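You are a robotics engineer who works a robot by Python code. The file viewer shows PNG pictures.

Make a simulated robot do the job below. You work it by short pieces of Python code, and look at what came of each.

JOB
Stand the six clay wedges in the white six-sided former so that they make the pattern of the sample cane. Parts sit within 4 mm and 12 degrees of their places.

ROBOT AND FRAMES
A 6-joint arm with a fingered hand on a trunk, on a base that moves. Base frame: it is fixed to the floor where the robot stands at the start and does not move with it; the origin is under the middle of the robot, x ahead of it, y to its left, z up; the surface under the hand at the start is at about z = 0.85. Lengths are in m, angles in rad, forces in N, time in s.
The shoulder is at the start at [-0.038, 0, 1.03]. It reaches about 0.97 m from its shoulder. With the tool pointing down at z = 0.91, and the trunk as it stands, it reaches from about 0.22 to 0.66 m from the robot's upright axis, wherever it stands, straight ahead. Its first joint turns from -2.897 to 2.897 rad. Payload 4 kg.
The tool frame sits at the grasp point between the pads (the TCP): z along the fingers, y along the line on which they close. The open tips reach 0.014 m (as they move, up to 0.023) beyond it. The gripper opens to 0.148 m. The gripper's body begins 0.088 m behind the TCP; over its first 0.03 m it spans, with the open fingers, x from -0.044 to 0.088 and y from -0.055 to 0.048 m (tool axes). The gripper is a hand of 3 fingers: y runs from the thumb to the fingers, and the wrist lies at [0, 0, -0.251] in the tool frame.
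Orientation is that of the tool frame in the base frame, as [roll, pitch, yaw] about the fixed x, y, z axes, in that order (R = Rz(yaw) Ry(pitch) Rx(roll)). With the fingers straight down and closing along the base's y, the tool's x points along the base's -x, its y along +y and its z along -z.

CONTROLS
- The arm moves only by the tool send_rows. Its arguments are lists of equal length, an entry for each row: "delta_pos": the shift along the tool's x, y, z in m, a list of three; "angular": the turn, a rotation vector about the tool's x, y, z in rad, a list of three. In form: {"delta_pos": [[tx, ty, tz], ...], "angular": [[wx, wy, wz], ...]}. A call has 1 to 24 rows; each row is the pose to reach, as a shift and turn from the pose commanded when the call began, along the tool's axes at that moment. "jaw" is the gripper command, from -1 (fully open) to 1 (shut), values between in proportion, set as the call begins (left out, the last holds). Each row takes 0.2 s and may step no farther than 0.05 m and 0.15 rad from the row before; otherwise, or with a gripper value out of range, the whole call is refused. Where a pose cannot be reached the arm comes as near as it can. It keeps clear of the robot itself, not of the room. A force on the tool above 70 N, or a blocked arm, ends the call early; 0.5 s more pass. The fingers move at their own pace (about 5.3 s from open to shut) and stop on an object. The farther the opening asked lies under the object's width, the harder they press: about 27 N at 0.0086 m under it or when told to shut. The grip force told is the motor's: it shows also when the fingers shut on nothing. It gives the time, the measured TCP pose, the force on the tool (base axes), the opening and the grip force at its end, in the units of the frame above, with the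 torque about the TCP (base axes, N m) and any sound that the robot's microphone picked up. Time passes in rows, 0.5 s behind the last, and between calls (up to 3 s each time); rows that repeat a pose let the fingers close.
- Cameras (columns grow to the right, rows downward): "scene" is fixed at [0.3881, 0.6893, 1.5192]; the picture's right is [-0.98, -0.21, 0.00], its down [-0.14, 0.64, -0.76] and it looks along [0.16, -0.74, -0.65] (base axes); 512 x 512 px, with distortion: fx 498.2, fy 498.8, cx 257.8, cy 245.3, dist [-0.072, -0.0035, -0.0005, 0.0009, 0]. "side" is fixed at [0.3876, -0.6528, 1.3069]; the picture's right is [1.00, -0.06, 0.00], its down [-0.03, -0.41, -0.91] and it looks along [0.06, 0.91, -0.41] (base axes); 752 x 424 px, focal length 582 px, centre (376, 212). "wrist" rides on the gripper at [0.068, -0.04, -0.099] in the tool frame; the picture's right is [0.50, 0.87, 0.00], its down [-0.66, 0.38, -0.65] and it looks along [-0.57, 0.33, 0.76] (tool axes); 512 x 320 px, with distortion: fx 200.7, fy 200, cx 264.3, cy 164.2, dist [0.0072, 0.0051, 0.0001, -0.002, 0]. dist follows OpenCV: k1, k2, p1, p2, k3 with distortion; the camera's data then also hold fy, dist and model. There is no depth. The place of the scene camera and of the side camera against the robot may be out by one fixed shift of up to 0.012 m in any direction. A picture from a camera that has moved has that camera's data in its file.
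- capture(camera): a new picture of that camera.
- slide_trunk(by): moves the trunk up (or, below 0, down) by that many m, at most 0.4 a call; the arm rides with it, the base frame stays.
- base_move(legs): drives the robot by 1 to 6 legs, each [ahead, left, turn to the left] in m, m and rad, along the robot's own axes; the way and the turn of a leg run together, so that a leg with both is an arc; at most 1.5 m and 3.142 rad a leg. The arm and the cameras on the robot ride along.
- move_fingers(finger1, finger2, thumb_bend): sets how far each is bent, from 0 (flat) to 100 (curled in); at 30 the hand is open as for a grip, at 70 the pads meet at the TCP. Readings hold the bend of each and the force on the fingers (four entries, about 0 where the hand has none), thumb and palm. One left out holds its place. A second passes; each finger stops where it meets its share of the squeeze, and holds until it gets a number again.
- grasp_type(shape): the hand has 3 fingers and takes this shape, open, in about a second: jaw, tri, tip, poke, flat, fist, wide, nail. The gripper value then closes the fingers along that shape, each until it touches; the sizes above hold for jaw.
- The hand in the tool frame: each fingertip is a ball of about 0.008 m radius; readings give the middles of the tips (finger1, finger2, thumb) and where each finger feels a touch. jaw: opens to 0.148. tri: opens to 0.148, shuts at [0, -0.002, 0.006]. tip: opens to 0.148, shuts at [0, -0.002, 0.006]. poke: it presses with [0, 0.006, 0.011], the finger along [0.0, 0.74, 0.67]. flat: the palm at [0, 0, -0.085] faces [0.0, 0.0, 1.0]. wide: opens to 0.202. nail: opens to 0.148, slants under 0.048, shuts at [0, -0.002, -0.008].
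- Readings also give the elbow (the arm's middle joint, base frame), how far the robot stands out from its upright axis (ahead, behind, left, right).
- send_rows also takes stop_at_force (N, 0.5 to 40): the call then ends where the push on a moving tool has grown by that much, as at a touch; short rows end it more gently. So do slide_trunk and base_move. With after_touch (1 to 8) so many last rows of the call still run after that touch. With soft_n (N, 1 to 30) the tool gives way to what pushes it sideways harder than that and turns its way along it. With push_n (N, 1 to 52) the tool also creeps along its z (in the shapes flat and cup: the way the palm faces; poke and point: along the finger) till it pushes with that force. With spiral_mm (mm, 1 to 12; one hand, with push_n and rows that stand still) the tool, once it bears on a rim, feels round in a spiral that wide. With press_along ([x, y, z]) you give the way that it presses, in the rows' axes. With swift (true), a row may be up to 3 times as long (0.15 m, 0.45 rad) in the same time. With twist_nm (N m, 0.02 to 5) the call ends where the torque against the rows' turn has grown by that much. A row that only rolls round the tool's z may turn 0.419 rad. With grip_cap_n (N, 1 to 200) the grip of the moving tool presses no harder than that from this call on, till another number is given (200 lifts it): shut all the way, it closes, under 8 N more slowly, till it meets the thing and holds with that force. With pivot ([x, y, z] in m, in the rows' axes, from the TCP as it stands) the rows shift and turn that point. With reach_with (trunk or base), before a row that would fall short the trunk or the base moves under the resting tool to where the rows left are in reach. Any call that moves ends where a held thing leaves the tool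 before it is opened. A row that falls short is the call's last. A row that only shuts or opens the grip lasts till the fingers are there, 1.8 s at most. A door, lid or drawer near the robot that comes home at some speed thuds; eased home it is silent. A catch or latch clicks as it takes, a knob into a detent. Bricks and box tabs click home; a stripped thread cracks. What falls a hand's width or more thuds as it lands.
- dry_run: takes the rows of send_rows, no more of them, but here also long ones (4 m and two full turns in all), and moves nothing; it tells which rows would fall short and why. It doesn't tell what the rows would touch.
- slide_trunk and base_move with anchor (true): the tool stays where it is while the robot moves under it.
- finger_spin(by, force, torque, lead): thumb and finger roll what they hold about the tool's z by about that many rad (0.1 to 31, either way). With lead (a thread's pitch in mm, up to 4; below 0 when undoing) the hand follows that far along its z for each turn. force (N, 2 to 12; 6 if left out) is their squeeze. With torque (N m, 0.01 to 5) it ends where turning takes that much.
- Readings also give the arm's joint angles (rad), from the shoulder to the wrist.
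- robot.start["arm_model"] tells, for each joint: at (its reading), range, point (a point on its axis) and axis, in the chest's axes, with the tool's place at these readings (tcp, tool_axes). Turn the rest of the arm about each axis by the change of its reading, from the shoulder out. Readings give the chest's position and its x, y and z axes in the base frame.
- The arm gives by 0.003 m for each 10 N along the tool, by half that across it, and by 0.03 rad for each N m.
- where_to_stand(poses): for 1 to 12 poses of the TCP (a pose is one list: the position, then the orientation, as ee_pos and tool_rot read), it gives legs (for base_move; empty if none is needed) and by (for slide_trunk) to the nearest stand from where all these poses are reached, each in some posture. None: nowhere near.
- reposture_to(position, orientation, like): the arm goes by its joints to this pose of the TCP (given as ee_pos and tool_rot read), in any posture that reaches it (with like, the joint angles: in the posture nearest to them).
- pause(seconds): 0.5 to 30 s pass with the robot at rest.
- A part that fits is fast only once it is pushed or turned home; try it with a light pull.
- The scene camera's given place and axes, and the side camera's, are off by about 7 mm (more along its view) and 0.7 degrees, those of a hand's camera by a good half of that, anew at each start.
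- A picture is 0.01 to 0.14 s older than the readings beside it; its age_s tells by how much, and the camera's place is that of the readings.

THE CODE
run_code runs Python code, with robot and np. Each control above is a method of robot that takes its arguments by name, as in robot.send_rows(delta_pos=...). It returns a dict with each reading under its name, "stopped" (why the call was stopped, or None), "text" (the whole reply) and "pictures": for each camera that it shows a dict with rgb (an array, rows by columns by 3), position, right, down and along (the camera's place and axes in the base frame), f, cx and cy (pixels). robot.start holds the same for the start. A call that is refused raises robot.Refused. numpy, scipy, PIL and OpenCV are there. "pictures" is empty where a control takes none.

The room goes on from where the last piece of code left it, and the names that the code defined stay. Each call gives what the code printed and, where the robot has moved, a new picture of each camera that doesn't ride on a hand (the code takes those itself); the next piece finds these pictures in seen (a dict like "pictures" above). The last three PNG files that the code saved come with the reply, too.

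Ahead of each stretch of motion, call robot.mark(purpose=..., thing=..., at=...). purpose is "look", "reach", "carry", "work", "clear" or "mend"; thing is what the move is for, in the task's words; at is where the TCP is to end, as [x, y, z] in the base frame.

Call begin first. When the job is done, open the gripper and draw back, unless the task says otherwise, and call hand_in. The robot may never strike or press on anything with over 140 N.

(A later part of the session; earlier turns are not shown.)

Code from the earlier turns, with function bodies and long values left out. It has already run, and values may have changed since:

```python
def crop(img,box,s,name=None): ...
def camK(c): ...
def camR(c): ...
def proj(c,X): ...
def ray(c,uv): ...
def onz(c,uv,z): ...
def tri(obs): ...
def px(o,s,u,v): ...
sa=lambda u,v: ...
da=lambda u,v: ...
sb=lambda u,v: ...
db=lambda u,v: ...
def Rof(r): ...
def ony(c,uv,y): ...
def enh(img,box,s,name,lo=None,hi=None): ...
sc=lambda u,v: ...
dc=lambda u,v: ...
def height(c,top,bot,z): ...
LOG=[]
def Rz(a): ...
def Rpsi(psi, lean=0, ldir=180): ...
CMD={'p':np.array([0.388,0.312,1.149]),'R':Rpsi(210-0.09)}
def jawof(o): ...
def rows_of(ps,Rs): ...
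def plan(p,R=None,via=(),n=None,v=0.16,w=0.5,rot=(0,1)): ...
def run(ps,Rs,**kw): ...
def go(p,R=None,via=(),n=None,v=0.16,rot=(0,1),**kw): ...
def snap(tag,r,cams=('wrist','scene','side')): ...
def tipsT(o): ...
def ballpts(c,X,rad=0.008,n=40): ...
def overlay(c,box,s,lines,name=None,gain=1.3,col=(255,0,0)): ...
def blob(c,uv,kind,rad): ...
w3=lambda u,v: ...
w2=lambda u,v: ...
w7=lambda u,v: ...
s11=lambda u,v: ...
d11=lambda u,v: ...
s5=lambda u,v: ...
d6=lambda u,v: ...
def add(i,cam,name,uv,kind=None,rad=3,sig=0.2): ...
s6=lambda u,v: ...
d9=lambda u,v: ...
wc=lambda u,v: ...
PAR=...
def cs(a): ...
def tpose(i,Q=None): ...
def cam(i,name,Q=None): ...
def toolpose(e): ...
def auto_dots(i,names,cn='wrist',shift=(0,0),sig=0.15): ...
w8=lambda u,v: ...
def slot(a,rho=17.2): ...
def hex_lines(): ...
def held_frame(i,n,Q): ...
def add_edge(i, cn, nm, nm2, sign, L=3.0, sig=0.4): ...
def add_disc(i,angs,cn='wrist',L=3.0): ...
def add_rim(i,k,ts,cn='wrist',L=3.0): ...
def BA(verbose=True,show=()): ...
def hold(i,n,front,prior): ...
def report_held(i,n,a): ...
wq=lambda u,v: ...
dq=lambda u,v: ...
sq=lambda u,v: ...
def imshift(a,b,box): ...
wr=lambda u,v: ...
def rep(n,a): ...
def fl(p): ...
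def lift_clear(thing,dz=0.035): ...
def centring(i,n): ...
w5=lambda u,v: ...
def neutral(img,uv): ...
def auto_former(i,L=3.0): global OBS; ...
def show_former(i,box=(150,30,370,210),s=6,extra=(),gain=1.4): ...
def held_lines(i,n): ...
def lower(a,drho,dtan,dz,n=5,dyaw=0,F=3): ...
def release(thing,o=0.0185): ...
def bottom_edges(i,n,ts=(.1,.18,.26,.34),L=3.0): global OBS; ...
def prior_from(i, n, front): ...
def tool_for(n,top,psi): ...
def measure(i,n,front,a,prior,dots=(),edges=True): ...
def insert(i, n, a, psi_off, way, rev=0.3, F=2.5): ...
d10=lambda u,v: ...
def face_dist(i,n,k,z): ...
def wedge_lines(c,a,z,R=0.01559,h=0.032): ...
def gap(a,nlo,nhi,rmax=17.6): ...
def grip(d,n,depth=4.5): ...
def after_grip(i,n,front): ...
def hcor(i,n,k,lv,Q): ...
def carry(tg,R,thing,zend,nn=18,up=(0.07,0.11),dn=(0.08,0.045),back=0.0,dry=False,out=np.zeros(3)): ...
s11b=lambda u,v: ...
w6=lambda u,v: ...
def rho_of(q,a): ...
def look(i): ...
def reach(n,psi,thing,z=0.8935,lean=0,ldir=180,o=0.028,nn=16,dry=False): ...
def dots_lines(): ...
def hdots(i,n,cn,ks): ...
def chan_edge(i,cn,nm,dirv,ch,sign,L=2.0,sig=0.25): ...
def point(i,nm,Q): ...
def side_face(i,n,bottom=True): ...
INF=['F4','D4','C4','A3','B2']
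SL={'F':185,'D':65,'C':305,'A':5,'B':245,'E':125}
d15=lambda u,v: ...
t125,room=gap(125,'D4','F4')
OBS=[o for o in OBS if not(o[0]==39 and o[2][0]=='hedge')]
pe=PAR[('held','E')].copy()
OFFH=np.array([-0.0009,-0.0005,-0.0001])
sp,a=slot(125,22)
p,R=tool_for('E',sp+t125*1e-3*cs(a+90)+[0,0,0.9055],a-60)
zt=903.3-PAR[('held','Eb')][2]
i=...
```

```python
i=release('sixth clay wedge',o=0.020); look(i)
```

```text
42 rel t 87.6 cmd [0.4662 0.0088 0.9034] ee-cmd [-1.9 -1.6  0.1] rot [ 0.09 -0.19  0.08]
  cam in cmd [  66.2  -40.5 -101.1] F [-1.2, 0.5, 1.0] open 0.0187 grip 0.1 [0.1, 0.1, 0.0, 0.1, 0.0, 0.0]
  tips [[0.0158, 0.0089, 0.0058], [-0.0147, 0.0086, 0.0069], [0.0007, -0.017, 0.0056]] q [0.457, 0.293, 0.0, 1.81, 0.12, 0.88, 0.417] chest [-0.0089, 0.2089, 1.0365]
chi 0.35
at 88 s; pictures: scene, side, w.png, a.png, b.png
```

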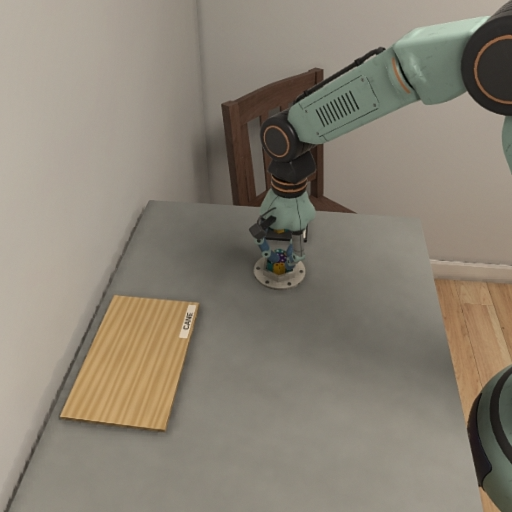

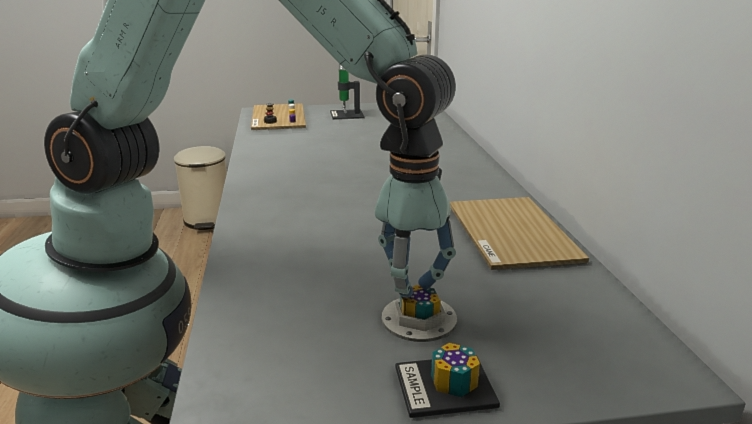

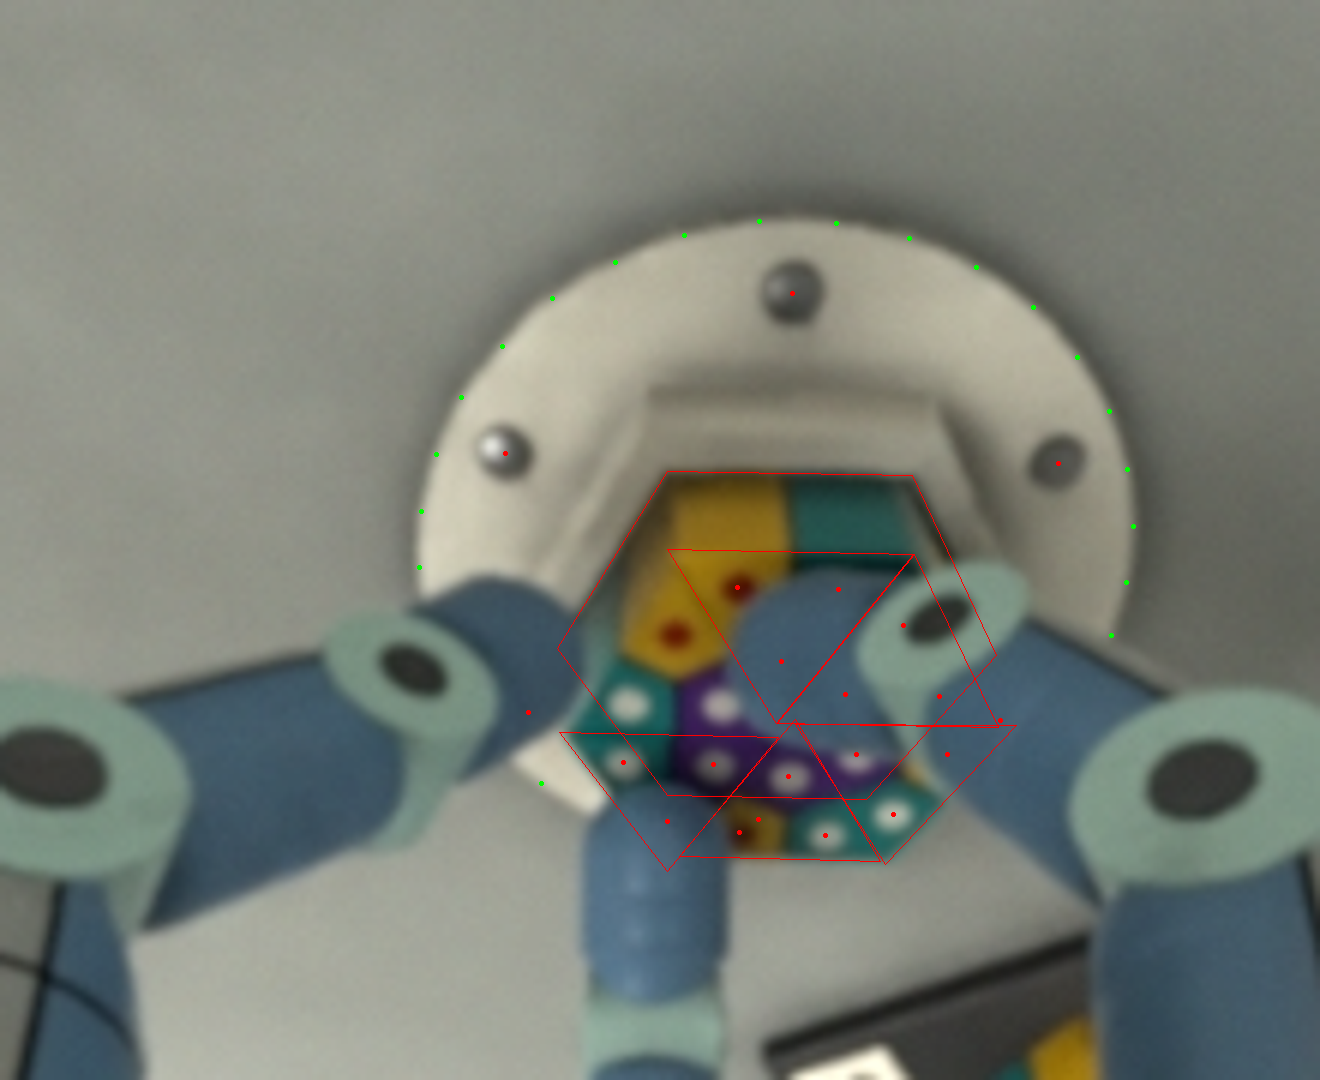

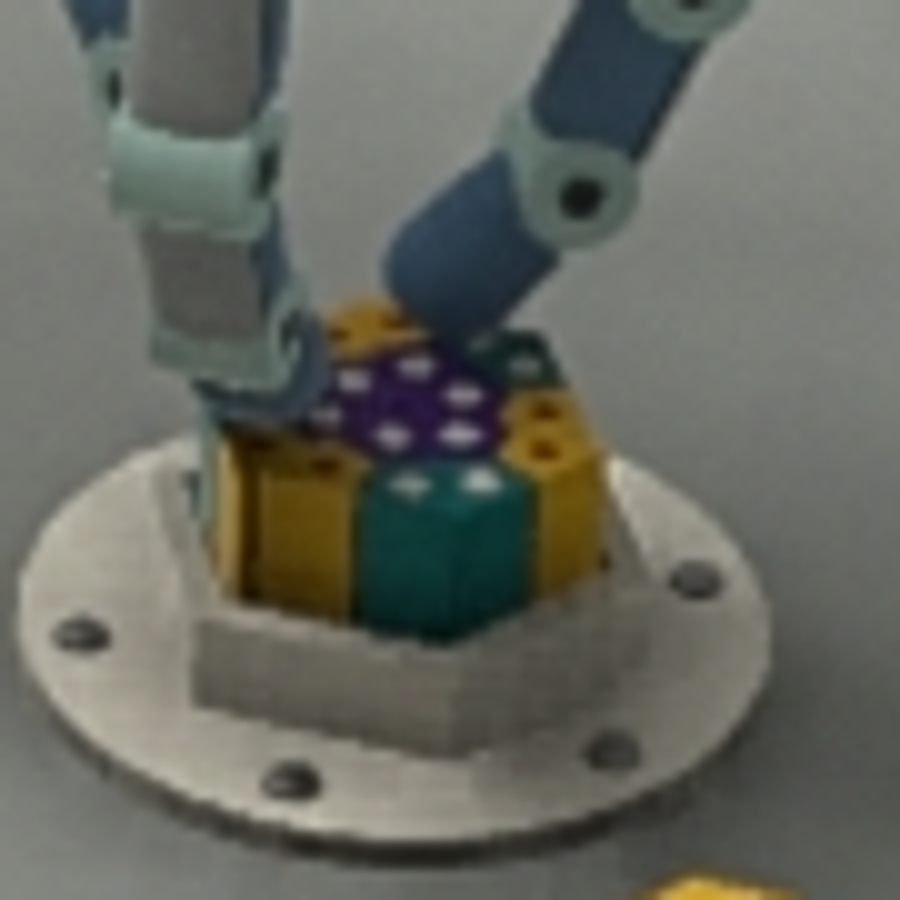

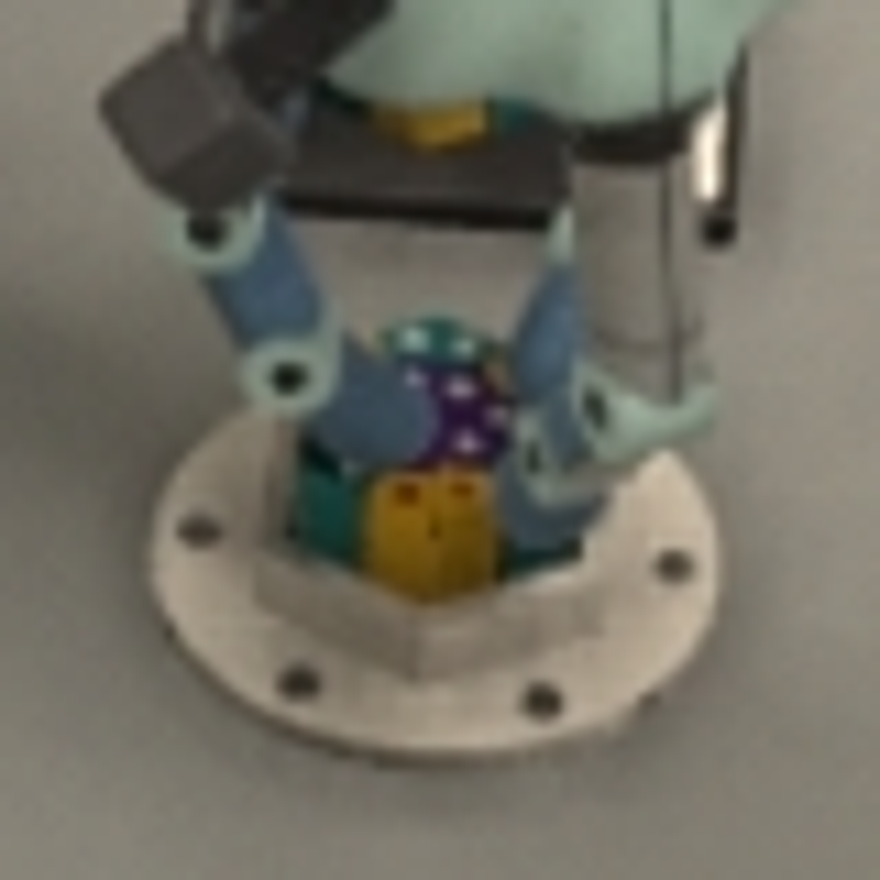

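```python
tg=np.array([0.42,0.0,1.04])
robot.mark(purpose='clear',thing='finished cane in the former',at=fl(tg))
r=go(tg,via=[CMD['p']+[0,0,0.09]],n=8,jaw=-1.0); e=snap('end',r); i=len(LOG)-1
for n in list(INF): PAR[('w',n[0]+'9')]=PAR[('w',n)]+0
PAR[('w','E9')]=np.r_[slot(125,15.2)[0][:2]*1e3+0.7*cs(215)[:2],305.3]; INF=[k+'9' for k in 'ADEFBC']
auto_former(i); BA(False); show_former(i,box=(200,0,420,180))
overlay(cam(i,'side'),(370,270,510,420),7,[],'a.png');overlay(cam(i,'scene'),(240,195,325,295),10,[],'b.png',gain=1.1);
```

```text
43 end t 89.7 cmd [0.42 0.   1.04] ee-cmd [-0.4 -2.2  1.9] rot [ 0.09 -0.19  0.08]
  cam in cmd [  65.5  -38.2 -102.8] F [1.2, 0.2, -0.3] open 0.1474 grip 0.1 [0.0, 0.1, 0.1, 0.1, 0.0, 0.0]
  tips [[0.0711, 0.0406, 0.0057], [-0.0706, 0.0407, 0.0059], [-0.0004, -0.0823, 0.0063]] q [0.555, 0.059, 0.0, 1.737, 0.117, 1.196, 0.354] chest [-0.0088, 0.2088, 1.0365]
chi 0.34
at 90 s; pictures: scene, side, w.png, a.png, b.png
```

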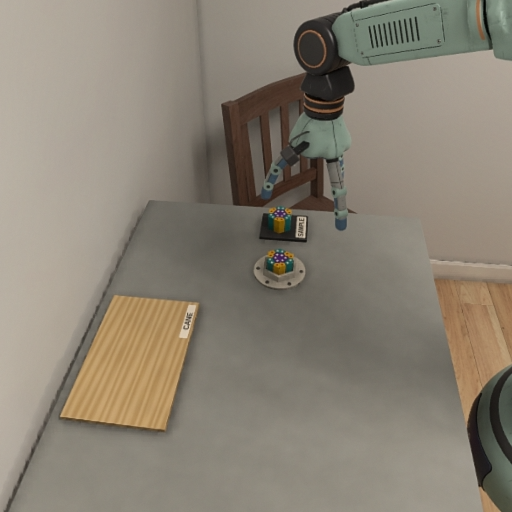

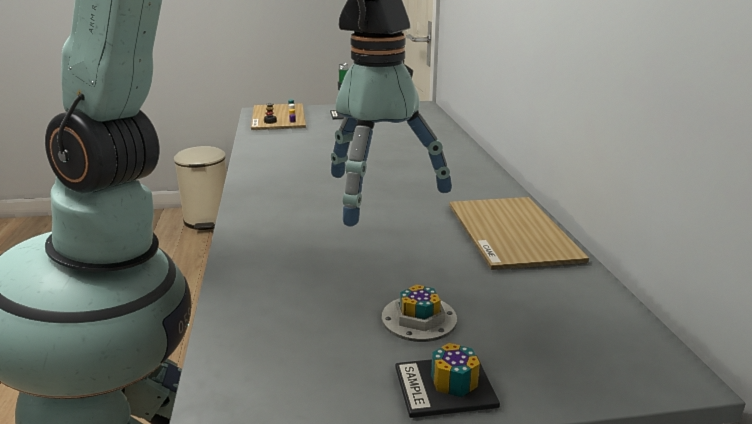

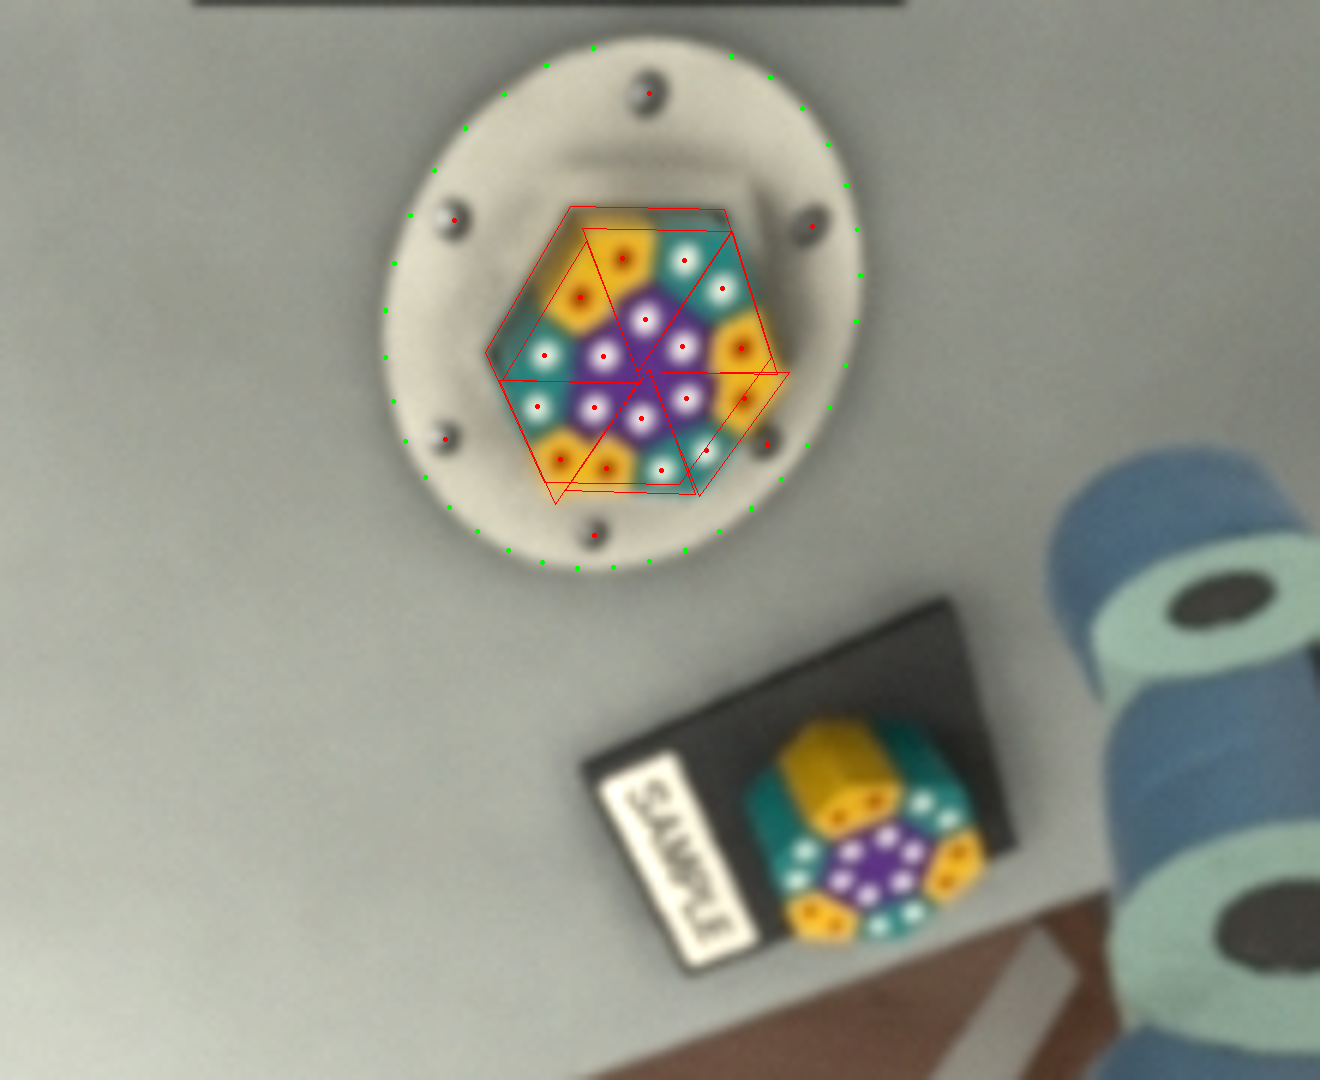

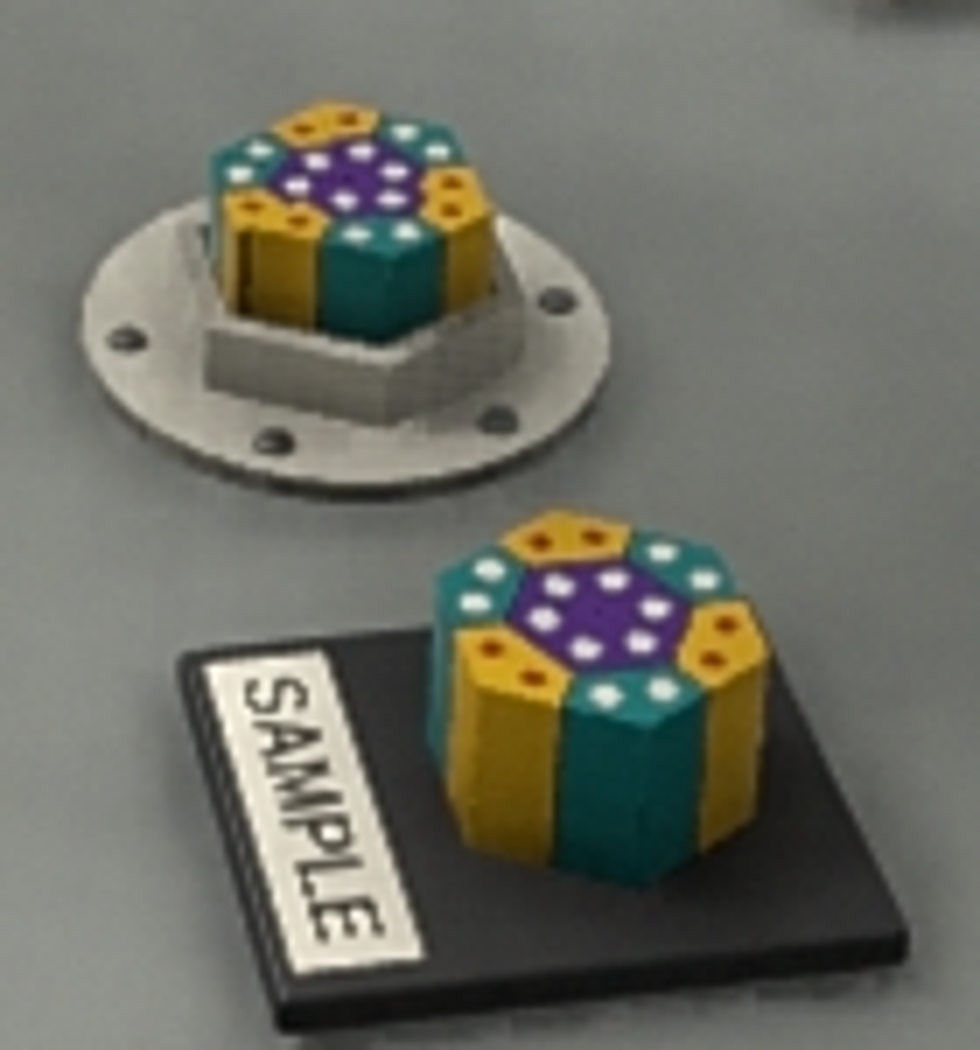

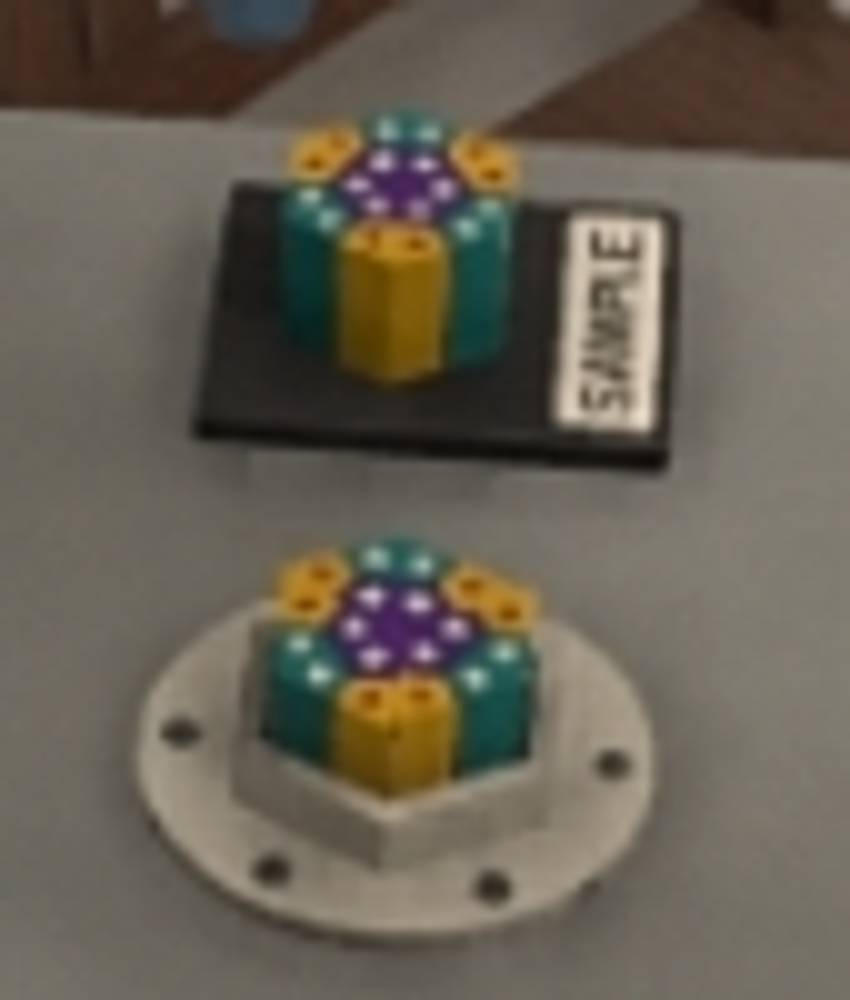

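```python
alld=[n+k for n in INF for k in 'PYT']
auto_dots(43,alld); auto_dots(43,alld,'scene',sig=0.2); auto_dots(43,[x for x in alld if x[-1]!='Y'],'side',sig=0.2)
BA(False,show=['hex','zin','disc'])
h=PAR['hex']
for n in INF:
    a=SL[n[0]]; rep(n,a); dd=PAR[('w',n)][:2]-h[:2]
    zs=[tri([(cam(43,o[1]),o[3]) for o in OBS if o[0]==43 and o[2]==('dot',n,k)])[0][2]*1e3 for k in 'PYT']
    print('   off from tight pack %.1f mm, from mid play %.1f mm; top z'%tuple(np.linalg.norm(dd-q*cs(a+h[2]-95)[:2]) for q in(15.6,16.6)),np.round(zs,1))
```

```text
hex [475.29  -5.51  95.28  41.96 854.04  35.1   29.45 868.11] +- [0.1  0.1  0.1  0.07 0.25 0.29 0.05 0.23]
disc [ 49.99 854.01] +- [0.06 0.24]
zin [885.66] +- [0.22]
chi 0.34
A9 rho 15.44 tang 1.19 yaw 0.2
   off from tight pack 1.2 mm, from mid play 1.7 mm; top z [885.9 885.8 885.9]
D9 rho 16.64 tang 0.68 yaw -0.0
   off from tight pack 1.2 mm, from mid play 0.7 mm; top z [885.9 885.6 885.8]
E9 rho 15.10 tang 0.64 yaw 0.4
   off from tight pack 0.8 mm, from mid play 1.6 mm; top z [885.9 885.3 885.8]
F9 rho 16.69 tang 0.75 yaw 0.0
   off from tight pack 1.3 mm, from mid play 0.8 mm; top z [885.9 885.1 885.9]
B9 rho 13.89 tang 1.17 yaw -0.4
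   off from tight pack 2.1 mm, from mid play 3.0 mm; top z [885.9 886.4 885.7]
C9 rho 16.56 tang 1.57 yaw -0.2
   off from tight pack 1.8 mm, from mid play 1.6 mm; top z [885.9 885.6 886. ]
at 90 s; pictures: none, as the robot has not moved
```

Request:
hand_in()

```text
Handed in.
```

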